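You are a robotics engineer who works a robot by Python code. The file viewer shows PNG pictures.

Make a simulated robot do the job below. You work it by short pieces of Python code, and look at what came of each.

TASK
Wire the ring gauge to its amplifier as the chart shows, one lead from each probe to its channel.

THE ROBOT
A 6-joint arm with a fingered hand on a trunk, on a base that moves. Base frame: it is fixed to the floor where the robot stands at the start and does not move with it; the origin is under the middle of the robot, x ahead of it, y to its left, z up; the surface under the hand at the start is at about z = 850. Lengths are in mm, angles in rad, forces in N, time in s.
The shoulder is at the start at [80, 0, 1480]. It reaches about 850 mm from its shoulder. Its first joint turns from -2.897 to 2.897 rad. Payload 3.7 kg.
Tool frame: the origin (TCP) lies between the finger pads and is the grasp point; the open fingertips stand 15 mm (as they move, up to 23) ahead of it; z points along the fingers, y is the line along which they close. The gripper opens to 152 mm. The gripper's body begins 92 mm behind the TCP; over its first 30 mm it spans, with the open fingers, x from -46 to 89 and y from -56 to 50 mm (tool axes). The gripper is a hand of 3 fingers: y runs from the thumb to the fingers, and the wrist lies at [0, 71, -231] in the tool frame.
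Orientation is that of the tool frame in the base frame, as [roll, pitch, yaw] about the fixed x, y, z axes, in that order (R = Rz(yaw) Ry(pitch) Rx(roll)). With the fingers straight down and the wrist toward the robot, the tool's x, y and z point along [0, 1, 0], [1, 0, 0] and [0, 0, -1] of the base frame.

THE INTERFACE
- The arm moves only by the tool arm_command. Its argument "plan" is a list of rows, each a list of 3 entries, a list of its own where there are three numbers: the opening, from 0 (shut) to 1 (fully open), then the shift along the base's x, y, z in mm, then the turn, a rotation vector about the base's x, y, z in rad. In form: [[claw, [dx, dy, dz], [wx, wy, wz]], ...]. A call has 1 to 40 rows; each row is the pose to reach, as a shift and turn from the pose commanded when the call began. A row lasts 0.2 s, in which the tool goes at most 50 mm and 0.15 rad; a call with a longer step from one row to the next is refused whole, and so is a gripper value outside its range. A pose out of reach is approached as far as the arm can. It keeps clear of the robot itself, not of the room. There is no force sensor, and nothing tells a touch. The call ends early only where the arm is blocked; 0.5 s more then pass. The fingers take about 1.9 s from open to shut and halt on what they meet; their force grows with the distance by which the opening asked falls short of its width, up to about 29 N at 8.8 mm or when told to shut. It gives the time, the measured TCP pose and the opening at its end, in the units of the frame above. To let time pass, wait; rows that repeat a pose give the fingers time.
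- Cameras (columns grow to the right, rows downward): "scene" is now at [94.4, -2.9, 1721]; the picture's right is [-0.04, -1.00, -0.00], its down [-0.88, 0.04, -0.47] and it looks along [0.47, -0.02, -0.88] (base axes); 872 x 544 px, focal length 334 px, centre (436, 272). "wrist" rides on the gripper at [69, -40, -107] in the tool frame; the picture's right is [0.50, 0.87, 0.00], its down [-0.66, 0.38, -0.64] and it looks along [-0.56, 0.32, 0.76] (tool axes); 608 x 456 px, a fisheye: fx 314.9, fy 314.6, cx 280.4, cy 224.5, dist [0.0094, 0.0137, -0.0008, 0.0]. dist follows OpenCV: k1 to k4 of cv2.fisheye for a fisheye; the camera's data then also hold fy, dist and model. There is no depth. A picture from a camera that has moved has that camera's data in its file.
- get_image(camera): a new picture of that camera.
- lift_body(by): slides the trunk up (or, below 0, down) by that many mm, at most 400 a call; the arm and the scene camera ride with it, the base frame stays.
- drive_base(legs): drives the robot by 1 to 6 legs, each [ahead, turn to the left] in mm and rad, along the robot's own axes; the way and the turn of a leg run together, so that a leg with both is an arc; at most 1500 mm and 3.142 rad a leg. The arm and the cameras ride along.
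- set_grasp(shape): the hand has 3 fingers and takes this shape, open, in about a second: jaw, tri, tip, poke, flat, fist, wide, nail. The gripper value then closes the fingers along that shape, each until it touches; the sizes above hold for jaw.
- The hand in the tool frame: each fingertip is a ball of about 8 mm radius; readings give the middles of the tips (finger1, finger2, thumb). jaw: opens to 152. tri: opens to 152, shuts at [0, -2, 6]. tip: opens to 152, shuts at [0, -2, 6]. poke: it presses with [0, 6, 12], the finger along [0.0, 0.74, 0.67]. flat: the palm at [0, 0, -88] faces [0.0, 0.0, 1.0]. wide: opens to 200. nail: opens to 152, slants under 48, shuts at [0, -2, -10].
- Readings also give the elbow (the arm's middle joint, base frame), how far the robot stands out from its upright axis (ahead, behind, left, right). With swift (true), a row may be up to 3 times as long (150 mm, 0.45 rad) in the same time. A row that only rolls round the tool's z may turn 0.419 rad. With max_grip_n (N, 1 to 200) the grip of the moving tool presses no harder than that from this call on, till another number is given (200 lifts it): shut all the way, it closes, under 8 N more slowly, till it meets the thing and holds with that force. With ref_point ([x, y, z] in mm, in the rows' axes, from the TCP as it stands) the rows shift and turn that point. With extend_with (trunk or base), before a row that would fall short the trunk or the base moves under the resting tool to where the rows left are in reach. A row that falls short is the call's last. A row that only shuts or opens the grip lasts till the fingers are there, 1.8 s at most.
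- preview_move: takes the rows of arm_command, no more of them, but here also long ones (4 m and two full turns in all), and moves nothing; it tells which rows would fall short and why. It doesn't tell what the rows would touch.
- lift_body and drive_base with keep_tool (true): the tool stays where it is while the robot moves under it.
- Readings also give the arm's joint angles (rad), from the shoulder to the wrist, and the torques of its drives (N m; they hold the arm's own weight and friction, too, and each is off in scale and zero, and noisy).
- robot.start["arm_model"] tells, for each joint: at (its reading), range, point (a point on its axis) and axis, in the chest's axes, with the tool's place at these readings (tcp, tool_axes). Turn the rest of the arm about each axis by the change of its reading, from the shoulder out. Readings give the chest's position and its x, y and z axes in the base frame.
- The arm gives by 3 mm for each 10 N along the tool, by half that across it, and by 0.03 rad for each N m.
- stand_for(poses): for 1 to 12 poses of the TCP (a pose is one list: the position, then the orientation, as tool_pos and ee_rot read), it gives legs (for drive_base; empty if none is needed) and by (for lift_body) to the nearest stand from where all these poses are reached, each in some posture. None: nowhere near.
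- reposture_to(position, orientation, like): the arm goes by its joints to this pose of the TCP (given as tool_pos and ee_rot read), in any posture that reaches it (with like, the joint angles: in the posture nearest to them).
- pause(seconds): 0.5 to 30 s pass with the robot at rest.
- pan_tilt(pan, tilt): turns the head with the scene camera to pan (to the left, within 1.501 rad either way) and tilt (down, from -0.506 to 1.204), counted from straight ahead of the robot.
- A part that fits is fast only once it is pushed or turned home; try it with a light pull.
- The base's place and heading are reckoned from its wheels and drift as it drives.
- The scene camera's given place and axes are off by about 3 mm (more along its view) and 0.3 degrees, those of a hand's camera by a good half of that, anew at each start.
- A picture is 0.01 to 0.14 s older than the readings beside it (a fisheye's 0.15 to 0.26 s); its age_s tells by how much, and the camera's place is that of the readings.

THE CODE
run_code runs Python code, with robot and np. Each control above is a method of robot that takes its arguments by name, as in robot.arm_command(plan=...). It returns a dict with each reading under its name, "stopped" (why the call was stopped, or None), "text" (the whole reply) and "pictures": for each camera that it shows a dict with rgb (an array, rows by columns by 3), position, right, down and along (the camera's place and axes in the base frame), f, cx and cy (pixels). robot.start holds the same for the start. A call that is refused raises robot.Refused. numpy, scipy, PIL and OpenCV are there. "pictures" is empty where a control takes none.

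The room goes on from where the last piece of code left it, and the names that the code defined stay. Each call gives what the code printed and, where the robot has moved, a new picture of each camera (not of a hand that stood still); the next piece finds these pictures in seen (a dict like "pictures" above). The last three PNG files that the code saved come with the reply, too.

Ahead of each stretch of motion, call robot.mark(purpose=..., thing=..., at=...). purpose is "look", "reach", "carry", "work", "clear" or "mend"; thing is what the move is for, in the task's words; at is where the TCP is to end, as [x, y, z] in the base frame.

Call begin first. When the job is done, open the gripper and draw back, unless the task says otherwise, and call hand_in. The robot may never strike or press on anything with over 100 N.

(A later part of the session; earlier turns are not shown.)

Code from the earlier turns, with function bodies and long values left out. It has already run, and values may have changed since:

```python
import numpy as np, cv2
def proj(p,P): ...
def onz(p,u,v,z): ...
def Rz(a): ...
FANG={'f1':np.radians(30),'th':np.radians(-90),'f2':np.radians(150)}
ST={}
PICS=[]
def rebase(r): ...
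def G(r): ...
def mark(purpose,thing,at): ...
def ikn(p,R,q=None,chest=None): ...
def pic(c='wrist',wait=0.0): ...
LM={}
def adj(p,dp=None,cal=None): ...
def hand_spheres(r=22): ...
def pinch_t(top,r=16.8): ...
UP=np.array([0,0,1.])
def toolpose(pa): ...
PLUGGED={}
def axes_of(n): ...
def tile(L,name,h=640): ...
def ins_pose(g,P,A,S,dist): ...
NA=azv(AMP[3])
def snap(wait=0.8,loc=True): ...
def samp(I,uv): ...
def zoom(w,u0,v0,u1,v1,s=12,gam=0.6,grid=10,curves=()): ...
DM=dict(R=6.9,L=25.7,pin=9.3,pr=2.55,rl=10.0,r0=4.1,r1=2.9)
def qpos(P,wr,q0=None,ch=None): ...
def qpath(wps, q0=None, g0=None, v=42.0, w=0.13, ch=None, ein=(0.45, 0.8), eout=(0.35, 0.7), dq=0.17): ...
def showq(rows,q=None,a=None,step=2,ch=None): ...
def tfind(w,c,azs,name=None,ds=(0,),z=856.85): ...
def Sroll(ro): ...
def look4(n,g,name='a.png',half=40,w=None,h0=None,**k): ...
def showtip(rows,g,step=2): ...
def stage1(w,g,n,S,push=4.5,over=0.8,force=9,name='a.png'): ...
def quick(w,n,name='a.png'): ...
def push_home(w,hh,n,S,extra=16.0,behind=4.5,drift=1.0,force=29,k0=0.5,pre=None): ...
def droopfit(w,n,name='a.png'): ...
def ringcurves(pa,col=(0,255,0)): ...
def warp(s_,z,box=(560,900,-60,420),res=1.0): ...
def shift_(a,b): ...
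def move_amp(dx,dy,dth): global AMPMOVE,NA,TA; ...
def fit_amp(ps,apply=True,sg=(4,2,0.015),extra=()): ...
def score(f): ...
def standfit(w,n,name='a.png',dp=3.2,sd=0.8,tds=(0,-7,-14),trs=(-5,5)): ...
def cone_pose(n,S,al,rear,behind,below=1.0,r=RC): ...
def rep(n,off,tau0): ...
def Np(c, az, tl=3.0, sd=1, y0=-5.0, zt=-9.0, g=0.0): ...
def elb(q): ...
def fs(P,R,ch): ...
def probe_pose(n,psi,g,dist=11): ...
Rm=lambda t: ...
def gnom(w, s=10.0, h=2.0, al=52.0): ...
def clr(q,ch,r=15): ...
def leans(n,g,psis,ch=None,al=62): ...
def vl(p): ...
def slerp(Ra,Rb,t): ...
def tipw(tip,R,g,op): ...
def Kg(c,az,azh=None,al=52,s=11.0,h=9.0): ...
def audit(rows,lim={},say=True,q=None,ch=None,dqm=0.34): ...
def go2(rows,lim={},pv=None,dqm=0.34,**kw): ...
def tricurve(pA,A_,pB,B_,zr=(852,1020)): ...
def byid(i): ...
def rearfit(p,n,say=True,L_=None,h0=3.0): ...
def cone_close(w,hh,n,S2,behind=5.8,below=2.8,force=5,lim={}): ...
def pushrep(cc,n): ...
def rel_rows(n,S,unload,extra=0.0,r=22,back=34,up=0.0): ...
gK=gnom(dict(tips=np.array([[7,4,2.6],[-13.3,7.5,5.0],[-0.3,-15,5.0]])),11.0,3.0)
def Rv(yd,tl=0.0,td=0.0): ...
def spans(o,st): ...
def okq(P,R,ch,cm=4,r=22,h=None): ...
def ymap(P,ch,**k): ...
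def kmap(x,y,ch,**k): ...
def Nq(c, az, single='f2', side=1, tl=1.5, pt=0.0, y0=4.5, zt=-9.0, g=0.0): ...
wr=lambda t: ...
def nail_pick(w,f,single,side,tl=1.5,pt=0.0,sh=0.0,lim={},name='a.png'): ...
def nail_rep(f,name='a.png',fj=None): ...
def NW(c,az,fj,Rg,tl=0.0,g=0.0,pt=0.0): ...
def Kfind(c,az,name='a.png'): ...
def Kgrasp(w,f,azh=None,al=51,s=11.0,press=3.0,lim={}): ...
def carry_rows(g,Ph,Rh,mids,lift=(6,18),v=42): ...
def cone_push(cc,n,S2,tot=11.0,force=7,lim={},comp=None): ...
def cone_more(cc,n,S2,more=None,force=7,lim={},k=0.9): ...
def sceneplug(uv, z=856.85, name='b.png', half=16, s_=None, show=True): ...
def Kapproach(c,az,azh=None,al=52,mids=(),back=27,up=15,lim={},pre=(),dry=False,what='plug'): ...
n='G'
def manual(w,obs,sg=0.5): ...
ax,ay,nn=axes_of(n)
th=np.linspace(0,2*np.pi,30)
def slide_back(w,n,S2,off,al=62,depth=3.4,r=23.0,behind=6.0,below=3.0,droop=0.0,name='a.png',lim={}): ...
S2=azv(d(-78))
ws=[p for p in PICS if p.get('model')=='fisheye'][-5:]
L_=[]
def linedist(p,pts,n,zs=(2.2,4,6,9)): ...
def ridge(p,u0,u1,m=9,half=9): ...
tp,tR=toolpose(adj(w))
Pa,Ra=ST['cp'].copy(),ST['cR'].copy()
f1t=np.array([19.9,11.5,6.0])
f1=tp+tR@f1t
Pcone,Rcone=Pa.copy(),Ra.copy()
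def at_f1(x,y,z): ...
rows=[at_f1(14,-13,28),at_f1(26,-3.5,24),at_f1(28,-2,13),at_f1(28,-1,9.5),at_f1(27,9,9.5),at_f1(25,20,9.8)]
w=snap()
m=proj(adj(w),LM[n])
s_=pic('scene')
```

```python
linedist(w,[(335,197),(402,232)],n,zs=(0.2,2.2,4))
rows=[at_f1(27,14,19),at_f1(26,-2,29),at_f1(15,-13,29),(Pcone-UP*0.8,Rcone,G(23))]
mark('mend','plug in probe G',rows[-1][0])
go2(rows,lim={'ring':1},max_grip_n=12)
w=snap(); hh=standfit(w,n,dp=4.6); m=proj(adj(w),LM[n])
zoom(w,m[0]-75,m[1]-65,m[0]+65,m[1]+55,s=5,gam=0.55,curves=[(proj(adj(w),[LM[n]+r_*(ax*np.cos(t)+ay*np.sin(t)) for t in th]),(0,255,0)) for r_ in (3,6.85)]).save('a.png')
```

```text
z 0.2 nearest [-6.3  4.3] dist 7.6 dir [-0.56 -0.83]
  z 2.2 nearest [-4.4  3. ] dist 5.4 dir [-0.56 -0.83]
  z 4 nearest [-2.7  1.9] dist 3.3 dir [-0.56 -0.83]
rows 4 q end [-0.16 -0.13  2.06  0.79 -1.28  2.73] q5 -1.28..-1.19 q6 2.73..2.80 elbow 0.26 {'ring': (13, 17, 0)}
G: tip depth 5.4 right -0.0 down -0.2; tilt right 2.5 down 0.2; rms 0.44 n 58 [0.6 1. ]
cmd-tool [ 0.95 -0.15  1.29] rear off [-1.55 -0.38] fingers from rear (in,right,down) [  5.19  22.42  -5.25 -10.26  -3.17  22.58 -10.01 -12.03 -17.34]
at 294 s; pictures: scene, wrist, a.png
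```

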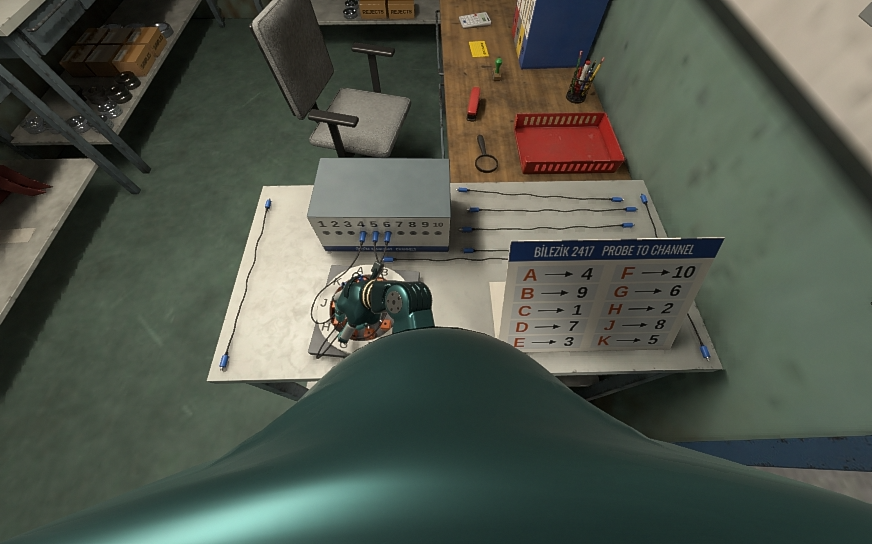

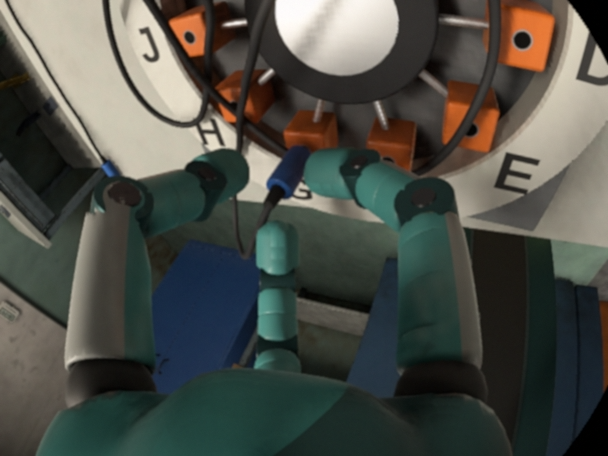

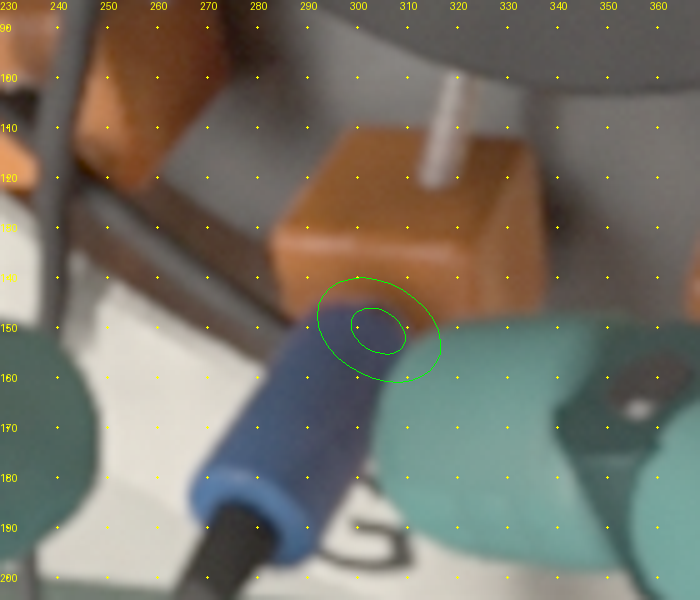

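```python
linedist(w,[(262,134.5),(284,151.5)],n,zs=(0.2,2.2,4))
for u in ((262,134.5),(273,143),(284,151.5)): print(onz(adj(w),*u,898.2)-LM[n])
s_=pic('scene'); I1=zoom(s_,330,315,380,350,s=14,gam=0.8,grid=5,curves=[(proj(s_,[LM[n]+r_*(ax*np.cos(t)+ay*np.sin(t)) for t in th]),(0,255,0)) for r_ in (6.85,)])
I2=zoom(w,255,120,325,170,s=10,gam=0.5,curves=[(proj(adj(w),[LM[n]+UP*2.2+r_*(ax*np.cos(t)+ay*np.sin(t)) for t in th]),c_) for r_,c_ in ((4.75,(255,0,0)),(6.85,(255,255,0)),(9.05,(0,255,0)))])
tile([I1,I2],'a.png',h=500)
```

```text
z 0.2 nearest [-5.9  7.6] dist 9.6 dir [-0.79 -0.61]
  z 2.2 nearest [-4.6  6. ] dist 7.5 dir [-0.79 -0.61]
  z 4 nearest [-3.5  4.5] dist 5.7 dir [-0.79 -0.61]
[12.84 19.8   1.95]
[ 7.02 15.33  1.95]
[ 1.2  10.8   1.95]
at 294 s; pictures: a.png
```

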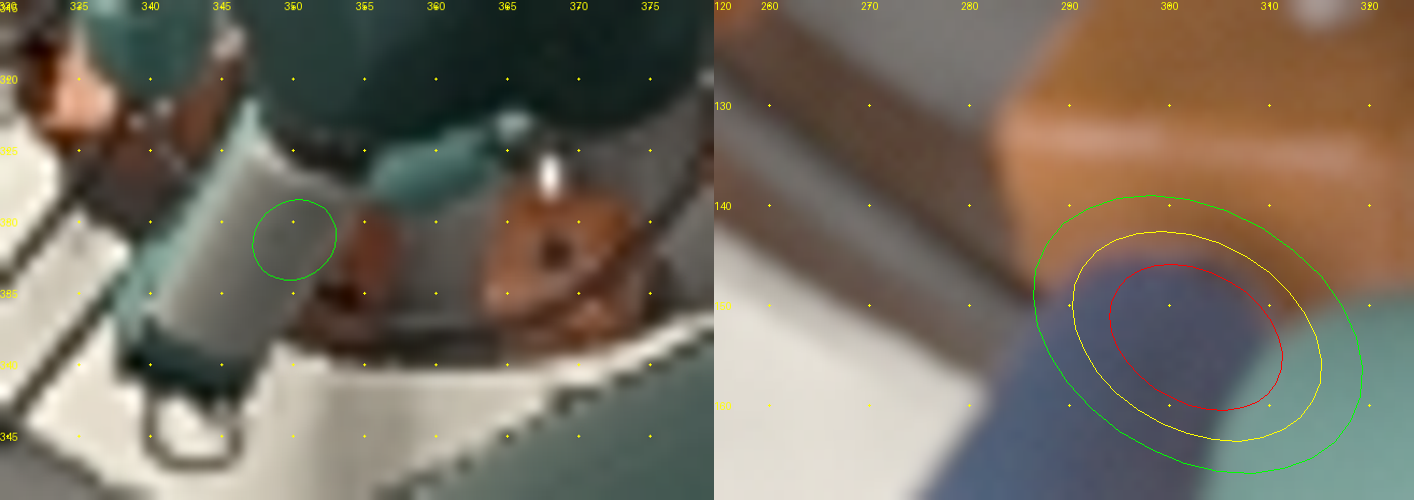

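```python
def cone_close(w,hh,n,S2,behind=5.8,below=3.0,force=5,lim={}):
    ax,ay,nn=axes_of(n); A=-nn; M=np.stack([A,ax,ay],1); rear=hh['c']-hh['a']*DM['L']/2; rear=rear+hh['a']*np.clip(3.2-hh['depth'],-0.4,0.4)
    tp,tR=toolpose(adj(w)); off=ST['cp']-tp; m=pinch_t('f1',12.1); m[2]=5.2
    u=S2-hh['a']*(S2@hh['a']); u/=np.linalg.norm(u); P=rear-hh['a']*behind-u*below-tR@m; print('shift',(P-tp)@M)
    Pc=P+off; Ra=ST['cR'].copy(); tau0=ST['r']['joint torques']
    go2([(Pc,Ra,G(16)),(Pc,Ra,G(8))],lim={**{'ring':-3,'plugs':-3},**lim},max_grip_n=force)
    t=np.array(ST['r']['fingertips']); r=np.hypot(t[:,0],t[:,1]); print('closed r',r,'z',t[:,2])
    e=LM[n]-(P+tR@m); e-=A*(e@A); e=e-S2*1.5
    ok=r[0]>7.5 and 9.5<r[1:].mean()<13.8
    return dict(e=e,off=off,tau0=tau0,ok=ok,P=Pc,R=Ra,rear=rear)
cc=cone_close(w,hh,n,S2)
if cc['ok']: w=cone_push(cc,n,S2,tot=11.0)
else: w=pushrep(cc,n)
```

```text
shift [ 2.44 -0.42 -0.41]
rows 2 q end [-0.15 -0.13  2.04  0.8  -1.28  2.72] q5 -1.28..-1.28 q6 2.72..2.72 elbow 0.26 {'ring': (20, 17, 0)}
closed r [11.76 10.98 10.71] z [6.9 7.5 6. ]
rows 4 q end [-0.14 -0.14  2.01  0.82 -1.26  2.67] q5 -1.28..-1.26 q6 2.67..2.71 elbow 0.24 {'ring': (10, 17, 3)}
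force [19.7   3.46  2.93] lag [ 9.02 -1.08  2.11] 
fingers from home rear [ 0.48 15.94 -3.51 -7.81  3.04  9.49 -7.55 -0.44 -9.13] pair [-7.68  1.3   0.18] r [11.54 11.92 10.1 ]
at 297 s; pictures: scene, wrist, a.png
```

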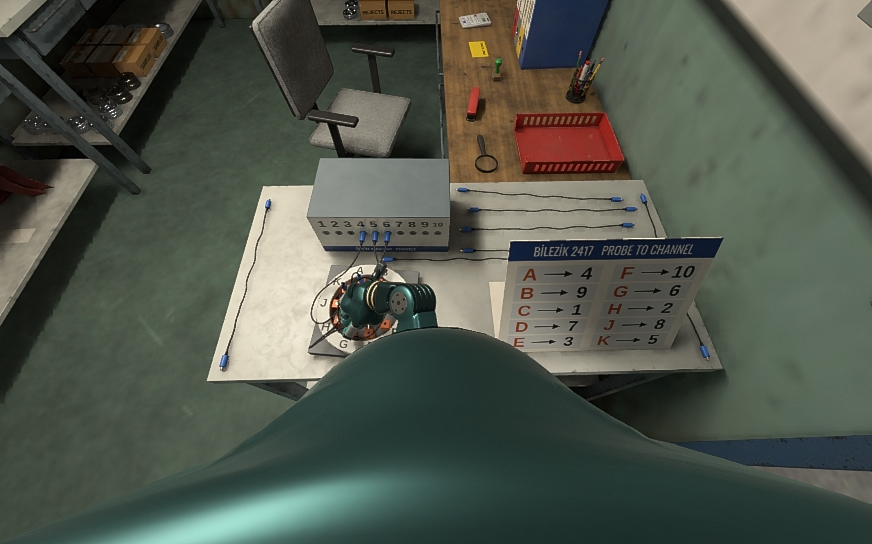

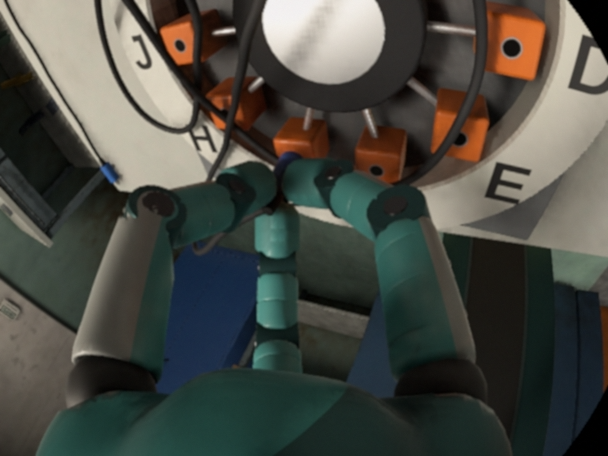

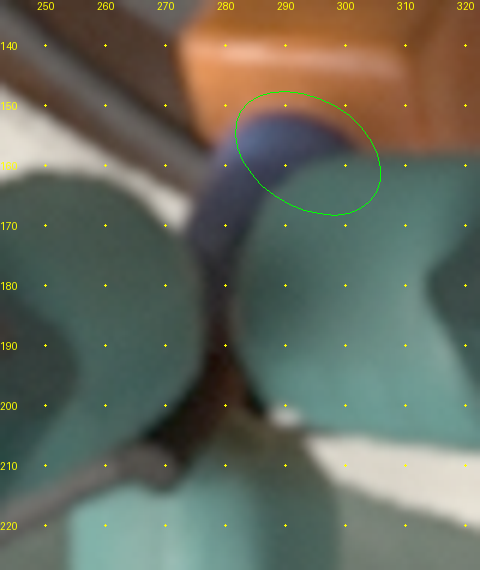

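```python
w=cone_more(cc,n,S2,more=1.2,k=1.1)
```

```text
more 1.2 side [-2.72  0.08]
rows 2 q end [-0.15 -0.14  2.    0.81 -1.25  2.68] q5 -1.25..-1.25 q6 2.68..2.68 elbow 0.25 {'ring': (9, 17, 0)}
force [17.33  1.5   2.45] lag [ 7.43 -1.63  1.6 ] 
fingers from home rear [ 3.24 13.81 -2.93 -5.01  0.9  10.08 -4.73 -2.6  -8.54] pair [-4.87 -0.85  0.77] r [11.54 11.92 10.1 ]
at 297 s; pictures: scene, wrist, a.png
```

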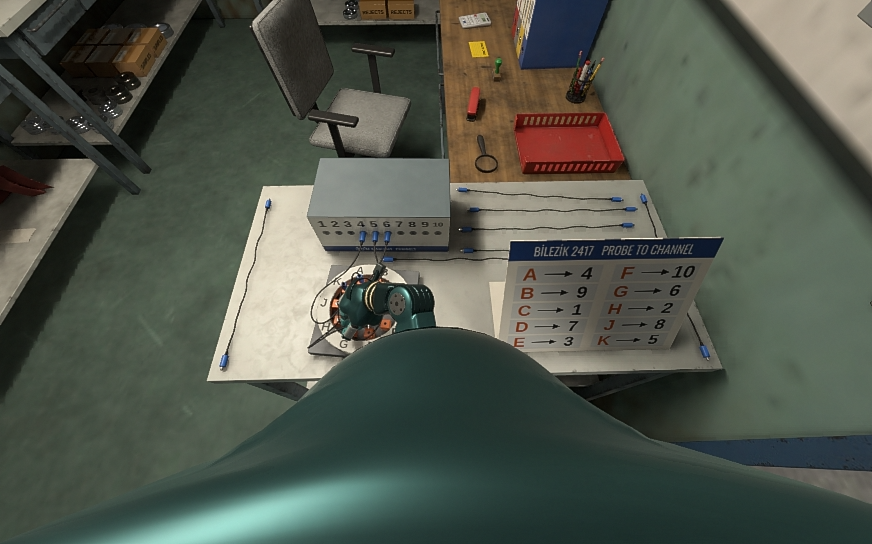

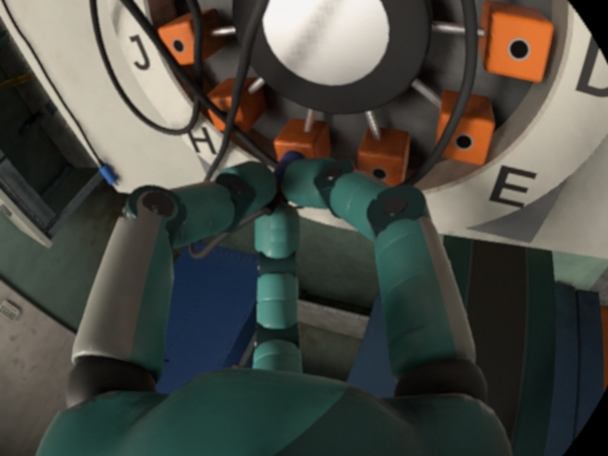

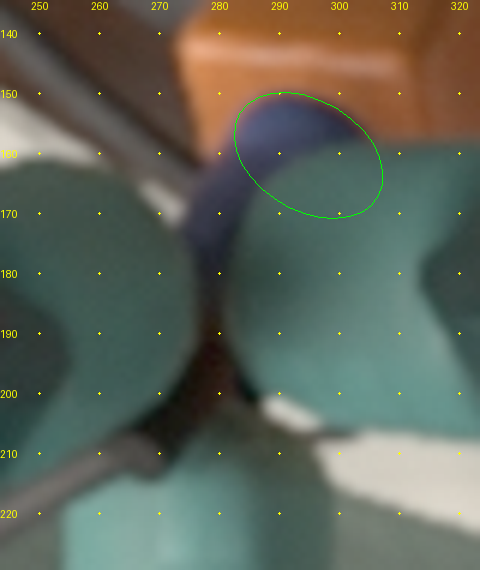

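```python
rows=rel_rows(n,S2,8.0,extra=2.0,r=23,back=26)
rows=rows[:-2]+[(P,Rz(a_)@R,o_) for (P,R,o_),a_ in zip(rows[-2:],(0.05,0.12))]
mark('clear','plug in probe G',rows[-1][0])
go2(rows,lim={'ring':-6,'plugs':0},max_grip_n=12)
w=snap(); hh=quick(w,n)
```

```text
rows 6 q end [-0.08 -0.05  2.07  0.88 -1.48  2.68] q5 -1.48..-1.24 q6 2.67..2.72 elbow 0.25 {'ring': (7, 17, 0)}
G: tip depth 9.5 right 0.0 down 0.0; tilt right -0.5 down 0.1; rms 0.33 n 66 [0.8 0.9]
at 299 s; pictures: scene, wrist, a.png
```

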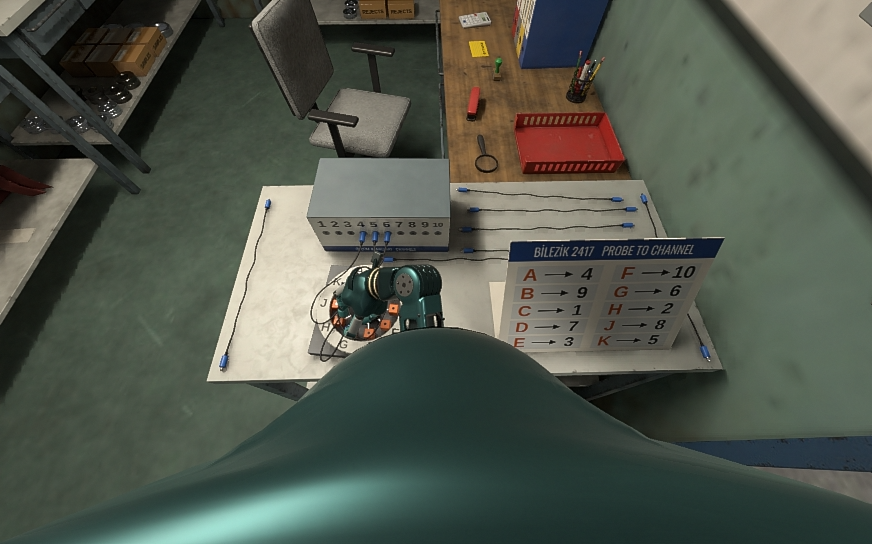

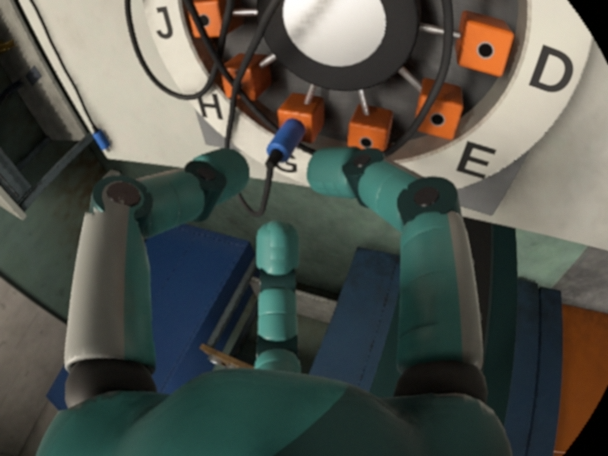

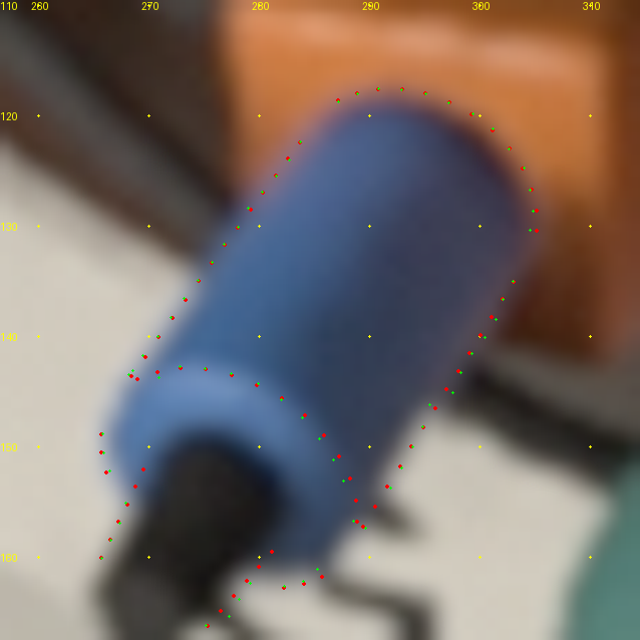

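```python
PLUGGED['G']=(LM['G'].copy(),UP.copy())
def fclr(P,R,r,keys,rs=None):
    S_=hand_spheres(r); X=S_[:,:3]@R.T+P; o=[]
    for k in keys:
        a=axes_of(k)[2]; t=np.clip((X-LM[k])@a,3,32); dd=np.linalg.norm(X-LM[k]-t[:,None]*a,axis=1)-S_[:,3]-np.where(t>26,4.0,6.85); o.append('%s %.0f(%d)'%(k,dd.min(),dd.argmin()))
    return ' '.join(o)
for ro in (0,15,27,35,45,-15,-27,-35,-45):
    P,R=ins_pose(gK,LM['s3'],NA,Sroll(ro),-3.5); P2,R2=cone_pose('s3',Sroll(ro),62,LM['s3']-NA*25.7,4,2.0); P3,R3=cone_pose('s3',Sroll(ro),62,LM['s3']-NA*32,6.5,3.0)
    print(ro,'set',fclr(P,R,14.5,['s2','s4','A','K']),'| open',fclr(P,R,20,['s2','s4']),'| back',fclr(P3,R3,23,['s2','s4','A','K']),'| push',fclr(P2,R2,11,['s2','s4','A','K']), okq(P,R,ST['chest'],cm=-50) is not None)
```

```text
0 set s2 -4(6) s4 -4(11) A 42(12) K 48(15) | open s2 -7(6) s4 -7(11) | back s2 4(5) s4 4(10) A 17(13) K 21(15) | push s2 2(6) s4 2(11) A 21(13) K 22(15) True
15 set s2 2(6) s4 -6(11) A 35(13) K 49(15) | open s2 -1(6) s4 -7(11) | back s2 1(5) s4 9(10) A 8(13) K 22(15) | push s2 3(6) s4 4(11) A 13(13) K 23(15) True
27 set s2 7(6) s4 -3(11) A 30(13) K 50(15) | open s2 3(5) s4 -2(11) | back s2 1(5) s4 13(10) A 2(13) K 22(15) | push s2 5(6) s4 8(11) A 7(13) K 23(15) True
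35 set s2 10(5) s4 -0(11) A 26(13) K 49(15) | open s2 6(5) s4 2(11) | back s2 2(5) s4 11(0) A -2(13) K 22(15) | push s2 7(6) s4 10(11) A 4(13) K 23(15) True
45 set s2 12(5) s4 4(11) A 23(13) K 49(15) | open s2 8(5) s4 7(11) | back s2 5(5) s4 7(0) A -5(13) K 22(15) | push s2 11(6) s4 9(0) A 1(13) K 22(15) True
-15 set s2 -6(6) s4 2(11) A 48(12) K 46(15) | open s2 -7(6) s4 -1(11) | back s2 9(5) s4 1(10) A 25(12) K 20(15) | push s2 4(6) s4 3(11) A 29(13) K 20(15) True
-27 set s2 -3(6) s4 7(11) A 53(12) K 44(15) | open s2 -2(6) s4 4(10) | back s2 13(5) s4 1(10) A 30(12) K 17(15) | push s2 8(6) s4 5(11) A 35(13) K 18(15) True
-35 set s2 -0(6) s4 10(10) A 56(12) K 43(15) | open s2 2(6) s4 6(10) | back s2 11(0) s4 2(10) A 34(12) K 16(15) | push s2 10(6) s4 7(11) A 38(13) K 17(15) True
-45 set s2 4(6) s4 12(10) A 60(12) K 40(15) | open s2 7(6) s4 8(10) | back s2 7(0) s4 5(10) A 39(12) K 13(15) | push s2 9(0) s4 11(11) A 41(15) K 14(15) True
at 299 s; pictures: none, as the robot has not moved
```

```python
def Jq(c,az,single='f2',side=1,tl=0.0,pt=0.0,h=8.8,y0=4.3,r=18.0,g=None):
    P,R,_=Nq(c,az,single,side,tl,pt,y0=y0,zt=6.0)
    tips=[R@np.array([r*np.cos(a),r*np.sin(a),5.5]) for a in FANG.values()]; P[2]=c[2]-6.85+h-min(t[2] for t in tips); return P,R,(G(22) if g is None else g)
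cN=np.array([377.3,570,856.85])
for tl in (0,-4,-8,-12):
    for pt in (0,-4):
        P,R,_=Jq(cN,177,tl=tl,pt=pt); print(tl,pt,fs(P,R,ST['chest']),'|',fs(P+UP*30,R,ST['chest']))
for c,az in (((362,520),95),((362,520),100),((365,500),95),((360,535),95),((355,540),100)):
    P,R,_=Jq(np.array([*c,856.85]),az); print(c,az,fs(P,R,ST['chest']),'K:',fs(*Kg((*c,856.85),az),ST['chest']))
leans('H',gK,(-70,-85,-100))
print(fs(*ins_pose(gK,LM['s2'],NA,UP,-3),ST['chest']))
```

```text
0 0 -- | --
0 -4 -- | [-1.05  0.85  0.52  0.65 -1.37  1.46] (158, 'gauge', 29)
-4 0 -- | [-1.01  0.82  0.57  0.75 -1.4   1.4 ] (153, 'gauge', 29)
-4 -4 [-1.03  0.84  0.41  0.72 -1.25  1.31] (145, 'gauge', 29) | [-1.03  0.75  0.72  0.68 -1.41  1.46] (153, 'gauge', 29)
-8 0 [-0.99  0.81  0.46  0.81 -1.29  1.25] (141, 'gauge', 29) | [-0.99  0.73  0.74  0.78 -1.43  1.4 ] (149, 'gauge', 29)
-8 -4 [-1.02  0.73  0.65  0.74 -1.31  1.33] (141, 'gauge', 29) | [-1.02  0.68  0.85  0.72 -1.43  1.44] (150, 'gauge', 29)
-12 0 [-0.97  0.71  0.65  0.84 -1.33  1.26] (138, 'gauge', 29) | [-0.97  0.66  0.86  0.82 -1.44  1.38] (146, 'gauge', 29)
-12 -4 [-1.    0.65  0.78  0.78 -1.32  1.31] (138, 'gauge', 29) | [-1.    0.62  0.95  0.76 -1.43  1.41] (146, 'gauge', 29)
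(362, 520) 95 -- K: [-0.79  0.35  1.12  0.73 -1.68 -0.13] (48, 'gauge', 32)
(362, 520) 100 [-1.11  0.37  1.29  0.11 -0.97  2.97] (109, 'gauge', 19) K: [-0.78  0.4   1.03  0.71 -1.71 -0.22] (47, 'gauge', 32)
(365, 500) 95 -- K: [-0.75  0.31  1.19  0.73 -1.72 -0.14] (35, 'gauge', 32)
(360, 535) 95 -- K: [-0.82  0.38  1.07  0.74 -1.64 -0.12] (58, 'gauge', 32)
(355, 540) 100 -- K: [-0.83  0.44  0.97  0.72 -1.67 -0.2 ] (62, 'gauge', 32)
-70 [-0.09  0.03  1.69  1.08 -1.3   2.49] {'ring': (1, 17), 'plugs': (7, 28)} || [-0.21  0.02  1.86  0.85 -1.3   2.64] {'ring': (16, 17), 'plugs': (17, 28)}
-85 [-0.12 -0.11  1.84  0.97 -1.06  2.67] {'ring': (1, 17), 'plugs': (11, 28)} || [-0.27 -0.09  1.98  0.67 -1.1   2.88] {'ring': (16, 17), 'plugs': (19, 18)}
-100 [-0.23 -0.24  1.96  0.73 -0.77  2.95] {'ring': (1, 17), 'plugs': (9, 18)} || --
[-0.48  0.24  1.6   0.31 -1.15  1.27] (-4, 'amp', 17)
at 299 s; pictures: none, as the robot has not moved
```

```python
def approach(Pl,Rl,mids=(),lim={},op=None,v=46,dry=False,q_end=None,pre=()):
    op=G(22) if op is None else op; qa=ikn(ST['cp'],ST['cR'])
    for r_ in pre: qa=ikn(r_[0],r_[1],qa)
    ql=okq(Pl,Rl,ST['chest'],cm=-50) if q_end is None else q_end; assert ql is not None,'end pose'
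    wps=[(qpos(P,qa[3:]+(ql[3:]-qa[3:])*t if np.isscalar(t) else t),o_) for t,P,o_ in mids]+[(ql,op)]
    rows=list(pre)+qpath(wps,q0=qa,g0=pre[-1][2] if len(pre) else None,v=v)
    if dry: showq(rows); audit(rows,lim); return rows
    go2(rows,lim,max_grip_n=29)
Pj,Rj,_=Jq(cN,177,tl=-7,pt=-4)
mark('reach','near plug of the lead for H and 2',Pj)
approach(Pj+UP*26,Rj,mids=[(0.12,(412,262,995),G(22)),(0.6,(385,430,985),G(22)),(0.93,(378,555,925),G(22))])
w=snap(); L_=[]; f=tfind(w,cN[:2],(177,),L_,ds=(-3,0,3)); print(f,'cmd-tool',ST['cp']-toolpose(adj(w))[0]); tile(L_,'a.png',h=420)
```

```text
rows 20 q end [-1.02  0.7   0.8   0.71 -1.41  1.43] q5 -1.48..-1.41 q6 1.43..2.65 elbow 0.26 {}
{'c': array([376.32, 570.1 , 856.85]), 'a': array([-1.  ,  0.05,  0.  ]), 'n': 47, 'inl': 47.88312639277283, 'rms': 0.3, 'az': 176.92112056966351, 'sd': array([0.1, 0.7])} cmd-tool [0.24 0.53 2.14]
at 303 s; pictures: scene, wrist, a.png
```

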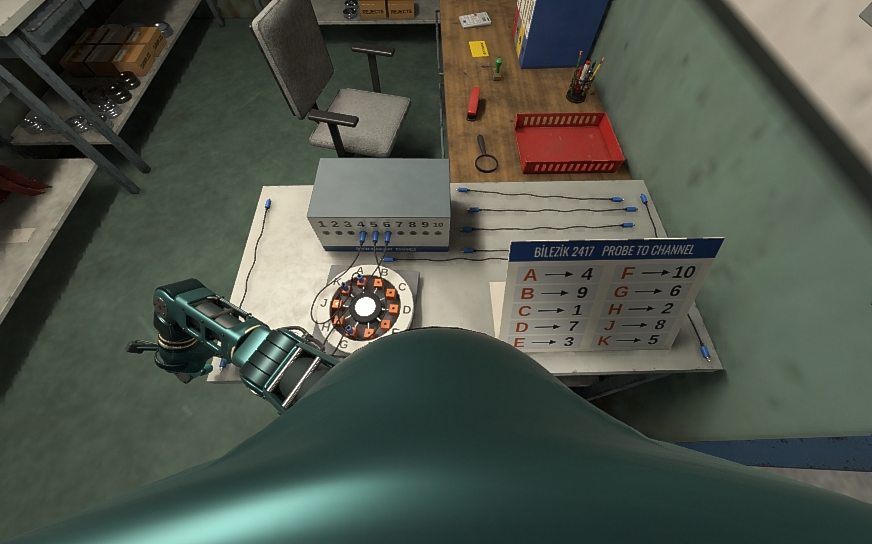

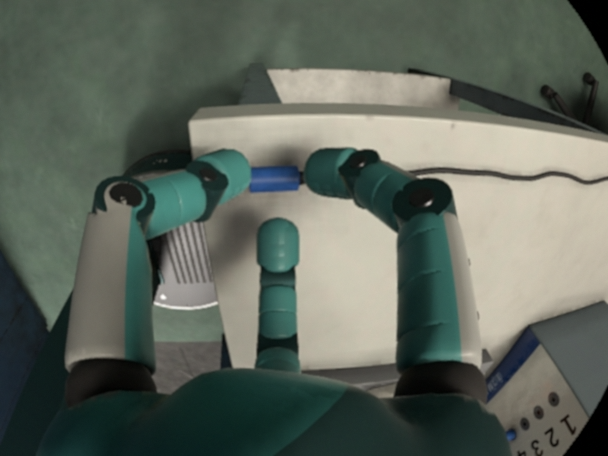

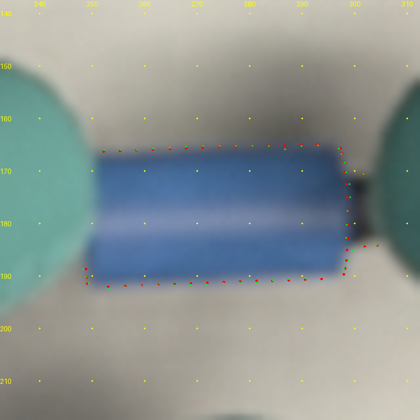

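```python
off=ST['cp']-toolpose(adj(w))[0]; off[2]=0.5
Pj,Rj,_=Jq(f['c'],f['az'],tl=-7,pt=-4,h=8.5); Pj=Pj+off
rows=[(Pj+UP*13,Rj,G(22)),(Pj+UP*4,Rj,G(22)),(Pj,Rj,G(21)),(Pj-UP*1.0,Rj,G(18)),(Pj-UP*1.5,Rj,G(15))]
go2(rows,{'table':-3},max_grip_n=4)
w,fj=nail_rep(f)
```

```text
rows 5 q end [-1.02  0.75  0.6   0.73 -1.29  1.33] q5 -1.36..-1.29 q6 1.33..1.39 elbow 1.14 {}
in hand c [-2.38  0.75  7.36] a [-0.51 -0.86 -0.07] fingers (along,lat,up) [-15.64 -10.57   3.53   0.39  13.31   3.24  15.66 -11.37   1.41] plug at [377.11 572.22 856.85] cmd-tool [-0.89  0.45  0.67]
at 305 s; pictures: scene, wrist, a.png
```

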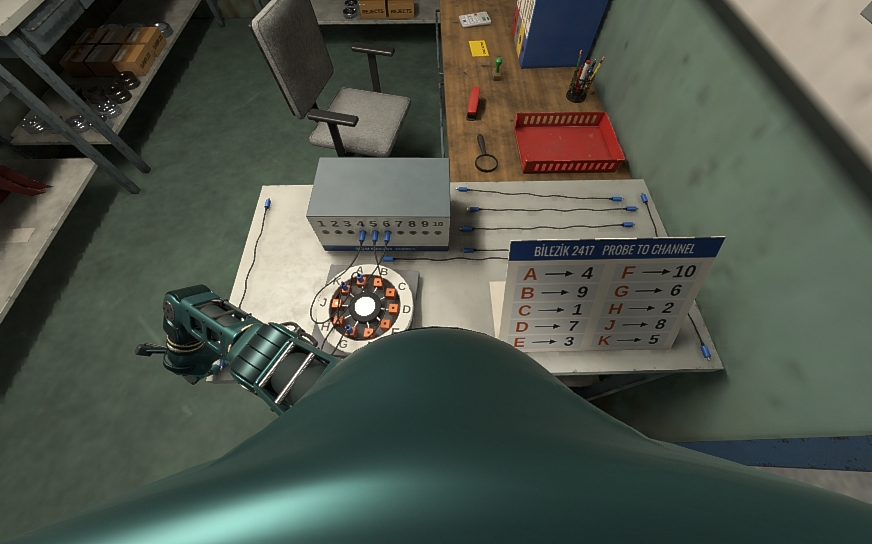

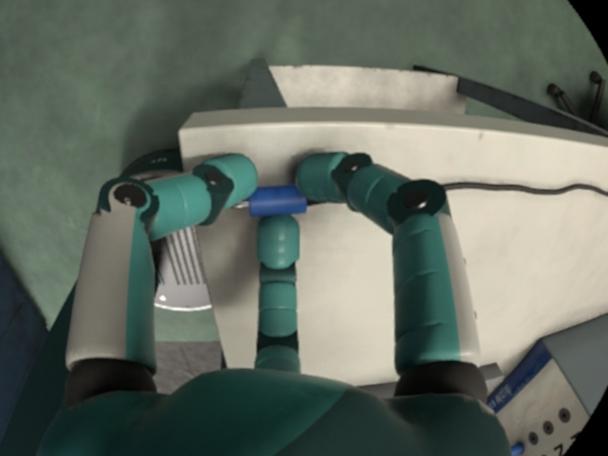

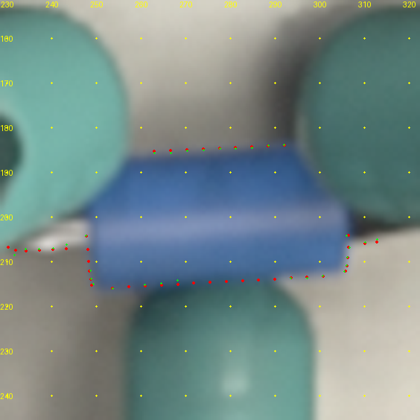

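```python
op=ST['cg']; zo=np.array([0,0,0.8])
def JW(x,y,az,tl,pt,h=9.8):
    P,R,_=Jq(np.array([x,y,856.85]),az,tl=tl,pt=pt,h=h,y0=2.6); return (P+zo,R,op)
rows=qpath([JW(374,564,166,-6,-4),JW(368,542,135,-2,-2),JW(363,516,101,4,0,9.3)],w=0.135,ein=(0.6,),eout=(0.5,))
P1,R1,_=rows[-1]
rel=[(P1,R1,G(20)),(P1+UP*2,R1,G(25)),(P1+UP*16,Rz(0.04)@R1,G(25)),(P1+UP*36,Rz(0.17)@R1,G(25))]
for r_ in rows[::2]: print(np.round(r_[0]),np.round((np.array([[15.6,9,4.5],[-15.6,9,4.5],[0,-18,4.5]])@r_[1].T+r_[0])[:,2]-850,1))
mark('carry','near plug turned to point left',P1)
go2(rows+rel,{'table':-3},max_grip_n=5)
w=snap(); L_=[]; f=tfind(w,(363,516),(92,101,110,120),L_,ds=(-4,0,4)); print(f); tile(L_,'a.png',h=420)
```

```text
[376. 572. 866.] [14.1  9.8 11.8]
[372. 558. 867.] [14.4 11.3 12.4]
[371. 549. 867.] [13.7 11.5 12.2]
[367. 537. 866.] [12.4 11.8 11.7]
[365. 525. 867.] [11.8 12.7 11.6]
[366. 517. 866.] [11.1 13.  11.1]
rows 15 q end [-1.05  0.42  1.37  0.3  -1.2   2.75] q5 -1.29..-1.03 q6 1.44..2.93 elbow 0.82 {}
{'c': array([357.95, 519.97, 856.85]), 'a': array([-0.59,  0.81,  0.  ]), 'n': 12, 'inl': 15.446575854695626, 'rms': 0.18, 'az': 126.1299135613032, 'sd': array([1.7, 5.1])}
at 308 s; pictures: scene, wrist, a.png
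```

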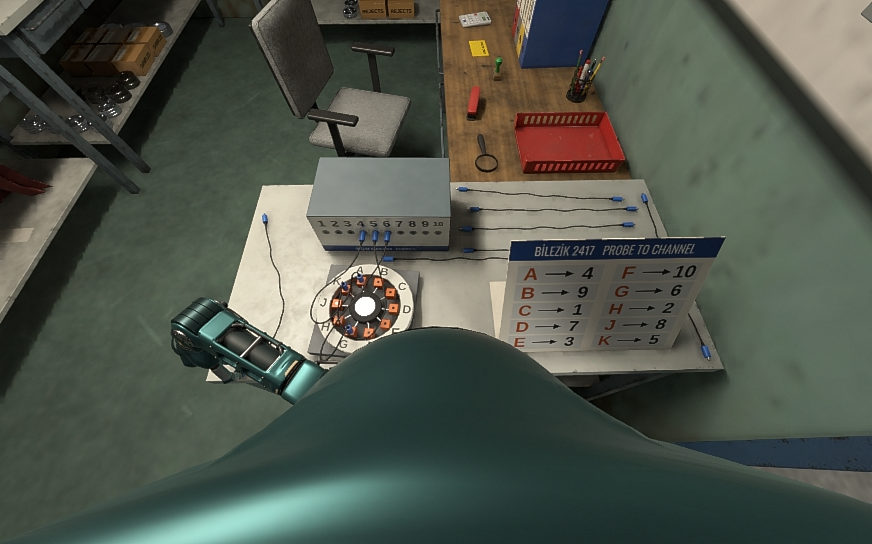

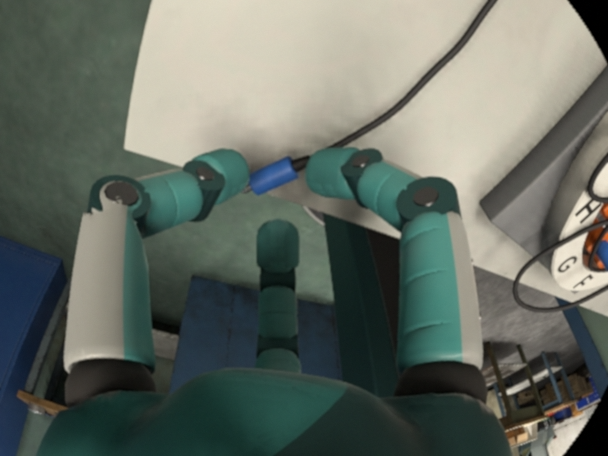

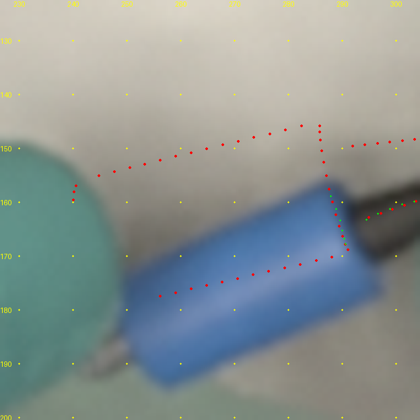

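```python
c0=onz(adj(w),272,175,856.85); L_=[]; f=tfind(w,c0[:2],(130,140,150),L_,ds=(-3,0,3)); print(f); tile(L_,'a.png',h=420)
for u in ((125,150),(180,168),(330,214),(480,272),(140,50)): print(onz(adj(w),*u,850))
for u in ((330,150),(370,127),(410,95),(450,55),(490,5)): print('cord',onz(adj(w),*u,852.2))
for z in (1410,1340,1280):
    ch=np.array([*ST['chest'][:2],z]); print(z,[kmap(x,y,ch) for x,y in ((350,520),(370,470),(380,440),(400,520))])
```

```text
{'c': array([351.08, 513.49, 856.85]), 'a': array([-0.76,  0.65,  0.  ]), 'n': 66, 'inl': 55.49901902149793, 'rms': 0.38, 'az': 139.78823846077054, 'sd': array([0.2, 0.5])}
[335.06 602.68 850.  ]
[332.83 566.6  850.  ]
[331.01 466.34 850.  ]
[319.26 295.08 850.  ]
[397.63 601.29 850.  ]
cord [375.78 489.01 852.2 ]
cord [397.51 475.16 852.2 ]
cord [423.5 464.6 852.2]
cord [453.18 456.68 852.2 ]
cord [488.08 451.47 852.2 ]
1410 ['-20..120', '-50..-50 -30..120', '-60..-60 -30..40 70..120', '-20..110']
1340 ['-50..-50 -30..100', '-40..90', '-80..-70 -40..40 70..80', '-30..100 120..120']
1280 ['-60..-60 -40..80', '-80..-80 -50..80', '-90..-80 -50..40 70..70', '-40..80']
at 308 s; pictures: a.png
```

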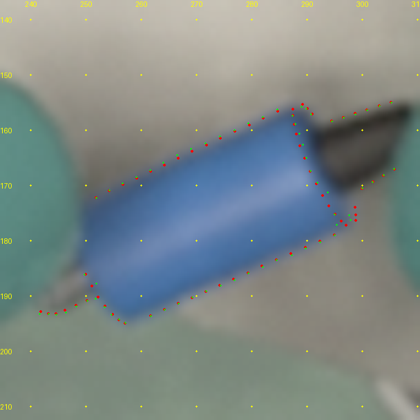

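```python
for z in (1478,1440,1410,1380,1350,1320):
    ch=np.array([*ST['chest'][:2],z]); o=[]
    for al in (40,44,48,52):
        for azh in (140,135,130,125):
            P,R=Kg(f['c'],140,azh,al); q=okq(P,R,ch); q2=okq(P+UP*18,R,ch)
            if q is not None: o.append('al%d azh%d q3 %.2f q5 %.2f%s'%(al,azh,q[2],q[4],'' if q2 is not None else '!')); break
    print(z,o)
```

```text
1478 []
1440 []
1410 ['al40 azh130 q3 0.34 q5 -1.73', 'al44 azh125 q3 0.55 q5 -1.80', 'al48 azh125 q3 0.47 q5 -1.75']
1380 ['al40 azh135 q3 0.56 q5 -1.92!', 'al44 azh135 q3 0.46 q5 -1.87!', 'al48 azh130 q3 0.60 q5 -1.90!', 'al52 azh130 q3 0.50 q5 -1.85']
1350 ['al48 azh140 q3 0.46 q5 -1.95!']
1320 []
at 308 s; pictures: none, as the robot has not moved
```

```python
ch2=ST['chest']+np.array([0,0,-27.])
for azh in (128,130,132):
    Pk,Rk=Kg(f['c'],f['az'],azh,51); print(azh,[ (lambda q:None if q is None else np.round(q,2))(okq(Pk+UP*z,Rk,ch2)) for z in (-5,0,14)])
Pk,Rk=Kg(f['c'],f['az'],129,51)
mark('reach','plug for channel 2',Pk)
approach(Pk+UP*(14+27),Rk,mids=[(0.25,(362,510,925),G(22)),(0.7,(358,510,930),G(22))])
r=robot.lift_body(by=-27); rebase(r); print(ST['chest'],ST['q'])
w,f=Kfind(f['c'],f['az'])
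```

```text
128 [array([-0.8 ,  0.73,  0.54,  0.49, -1.84, -0.7 ]), array([-0.8 ,  0.71,  0.6 ,  0.49, -1.88, -0.68]), array([-0.8 ,  0.67,  0.72,  0.51, -1.96, -0.63])]
130 [array([-0.8 ,  0.79,  0.41,  0.46, -1.8 , -0.76]), array([-0.8 ,  0.76,  0.5 ,  0.47, -1.85, -0.73]), array([-0.8 ,  0.71,  0.65,  0.48, -1.94, -0.68])]
132 [None, array([-0.8 ,  0.84,  0.32,  0.44, -1.77, -0.8 ]), array([-0.8 ,  0.75,  0.57,  0.46, -1.92, -0.73])]
rows 28 q end [-0.8   0.69  0.69  0.5  -1.95 -0.66] q5 -1.95..-1.21 q6 -0.66..2.71 elbow 0.59 {}
t 315.1 p [353.7, 511.8, 884.0] e [2.582, -0.736, 2.992] gap 26.5 tips [[19.3, 11.6, 6.3], [-18.5, 11.3, 6.3], [-0.7, -22.3, 7.8]] 
  q [-0.796, 0.689, 0.0, 0.686, 0.499, -1.939, -0.656] tau [0.63, 17.36, -0.62, 4.36, 0.37, -0.21, -0.09] chest [63.0, 84.6, 1382.4] stop None
[  63.    84.6 1382.4] [-0.8   0.69  0.69  0.5  -1.94 -0.66]
{'c': array([350.77, 516.4 , 856.85]), 'a': array([-0.76,  0.66,  0.  ]), 'n': 59, 'inl': 43.558745556284165, 'rms': 0.43, 'az': 139.0469768779889, 'sd': array([0.1, 0.5])} cmd-tool [ 0.75 -1.99 -0.7 ]
at 315 s; pictures: scene, wrist, a.png
```

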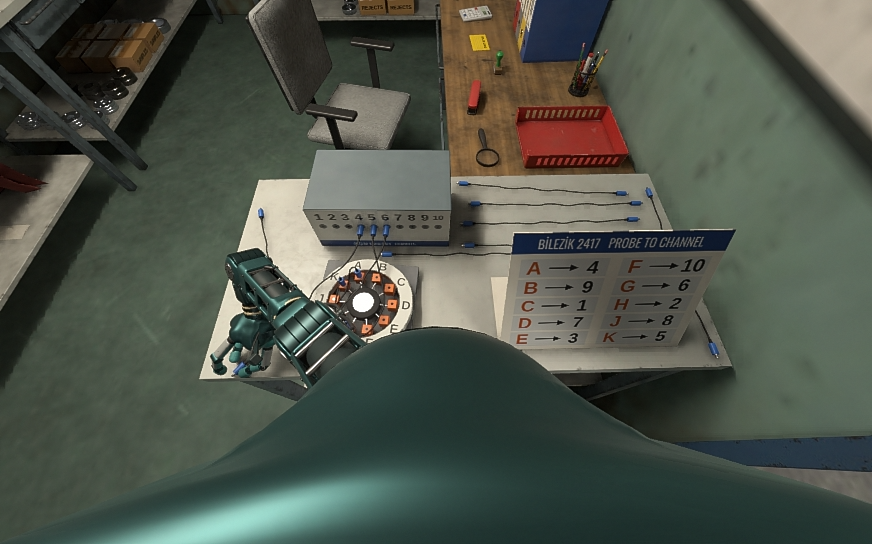

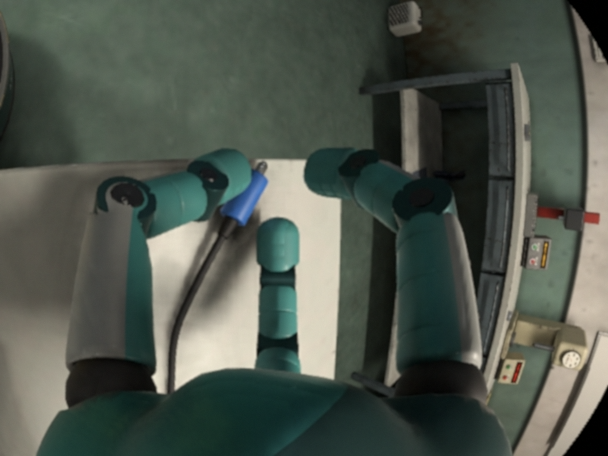

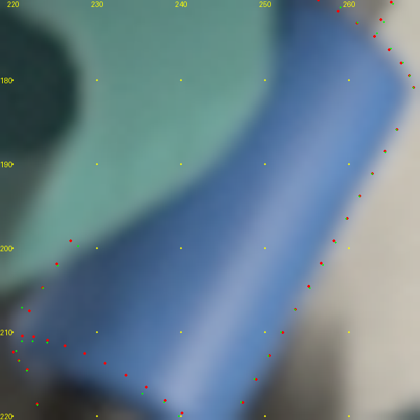

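```python
w,f2,g=Kgrasp(w,f,azh=129,al=51,s=11.0,press=2.5)
```

```text
rows 6 q end [-0.8   0.79  0.42  0.47 -1.79 -0.74] q5 -1.91..-1.79 q6 -0.74..-0.68 elbow 1.14 {'table': (10, 29, 4)}
cmd-tool [ 0.22 -1.81 -1.88] c [351.36 515.84 856.85] az 137.2 n 47 rms 0.52 fingers [  5.14  -1.34  16.96  -4.33 -12.91   3.17  -0.49  13.01   2.77] s=10.4 h=3.0
at 317 s; pictures: scene, wrist, a.png
```

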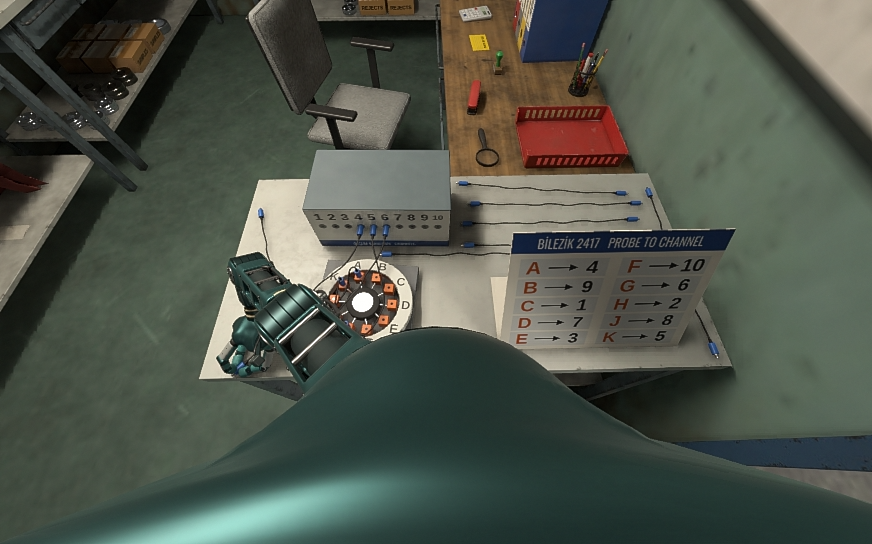

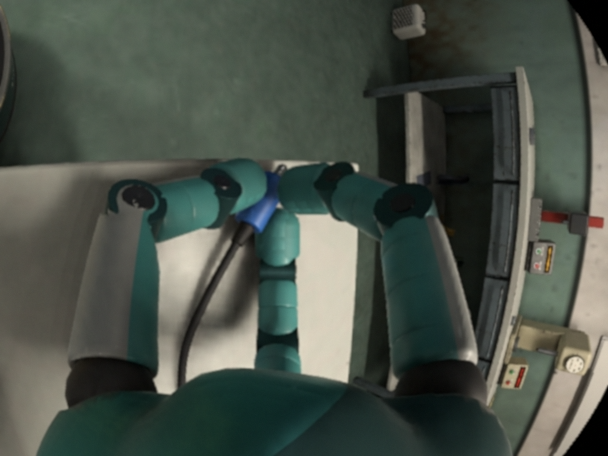

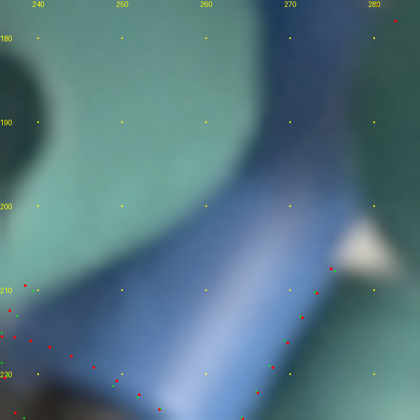

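```python
n='s8'; S=Sroll(8); Ph,Rh=ins_pose(g,LM[n],NA,S,11)
rows=carry_rows(g,Ph,Rh,[((0.55,-1.85,-0.3),(265,555,905)),((0.58,-1.75,0.35),(170,570,965)),((0.55,-1.75,0.85),(105,555,1055)),((0.6,-1.75,1.0),(300,505,1095)),((0.68,-1.65,0.95),(485,335,1090)),((0.75,-1.55,0.85),(590,145,1020))],lift=(6,14),v=46)
showtip(rows,g,2); audit(rows)
```

```text
0 [335. 529. 861.] [-0.8   0.76  0.5   0.48 -1.84 -0.72] az 136 el 0
2 [334. 532. 866.] [-0.8   0.66  0.71  0.5  -1.9  -0.68] az 136 el 0
4 [319. 540. 866.] [-0.84  0.49  1.05  0.52 -1.89 -0.6 ] az 135 el 0
6 [289. 549. 883.] [-0.92  0.33  1.39  0.54 -1.87 -0.44] az 131 el -1
8 [244. 560. 919.] [-1.06  0.19  1.7   0.56 -1.83 -0.17] az 124 el 0
10 [195. 569. 944.] [-1.22  0.11  1.88  0.58 -1.76  0.17] az 116 el 2
12 [147. 569. 991.] [-1.39  0.08  2.08  0.57 -1.75  0.51] az 109 el 5
14 [ 105.  555. 1054.] [-1.54  0.06  2.3   0.55 -1.75  0.85] az 101 el 9
16 [ 188.  541. 1084.] [-1.37  0.05  2.42  0.57 -1.75  0.96] az 87 el 12
18 [ 280.  514. 1094.] [-1.14  0.03  2.46  0.59 -1.75  1.  ] az 74 el 13
20 [ 363.  465. 1093.] [-0.91 -0.01  2.5   0.62 -1.74  0.99] az 61 el 13
22 [ 432.  398. 1087.] [-0.67 -0.07  2.52  0.65 -1.69  0.97] az 48 el 14
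24 [ 494.  324. 1091.] [-0.42 -0.1   2.52  0.68 -1.64  0.95] az 34 el 16
26 [ 546.  244. 1081.] [-0.18 -0.1   2.47  0.72 -1.61  0.9 ] az 22 el 16
28 [ 581.  162. 1045.] [ 0.03 -0.09  2.35  0.74 -1.58  0.86] az 11 el 13
30 [620. 124. 974.] [ 0.07 -0.01  2.08  0.7  -1.48  0.94] az 2 el 4
32 [644. 108. 944.] [ 0.06  0.06  1.93  0.65 -1.42  1.03] az -3 el 0
rows 33 q end [ 0.06  0.06  1.93  0.65 -1.42  1.03] q5 -1.90..-1.42 q6 -0.72..1.03 elbow 0.28 {'amp': (14, 17, 32), 'table': (12, 24, 4)}
at 317 s; pictures: none, as the robot has not moved
```

```python
mark('carry','plug to channel 8, drawing the far plug within reach',Ph)
go2(rows,max_grip_n=8)
w,g=look4(n,g)
```

```text
rows 33 q end [ 0.06  0.06  1.93  0.65 -1.42  1.03] q5 -1.90..-1.42 q6 -0.72..1.03 elbow 0.28 {'amp': (14, 17, 32), 'table': (12, 24, 4)}
loc ['s7', 's8', 'C', 'D'] [-0.06 -0.44 -0.43] [-0.2 -0.  -1.9] res [0.1  0.13 0.08 0.1 ]
c [-7.23 -4.43  9.77] a [0.58 0.34 0.74] tip [ 5.73  3.25 26.35] rms 0.41 25 alpha 47.7 fing [  4.71  -0.08  16.6   -1.32 -12.3    4.2   -1.45  11.91   3.52]
   sd [0.8 1.8]
tip: depth -11.84  right 2.92  down/near 2.45 | tilt 8.4 -1.9 deg | cmd-tool [ 1.92 -1.    1.64]
at 324 s; pictures: scene, wrist, a.png
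```

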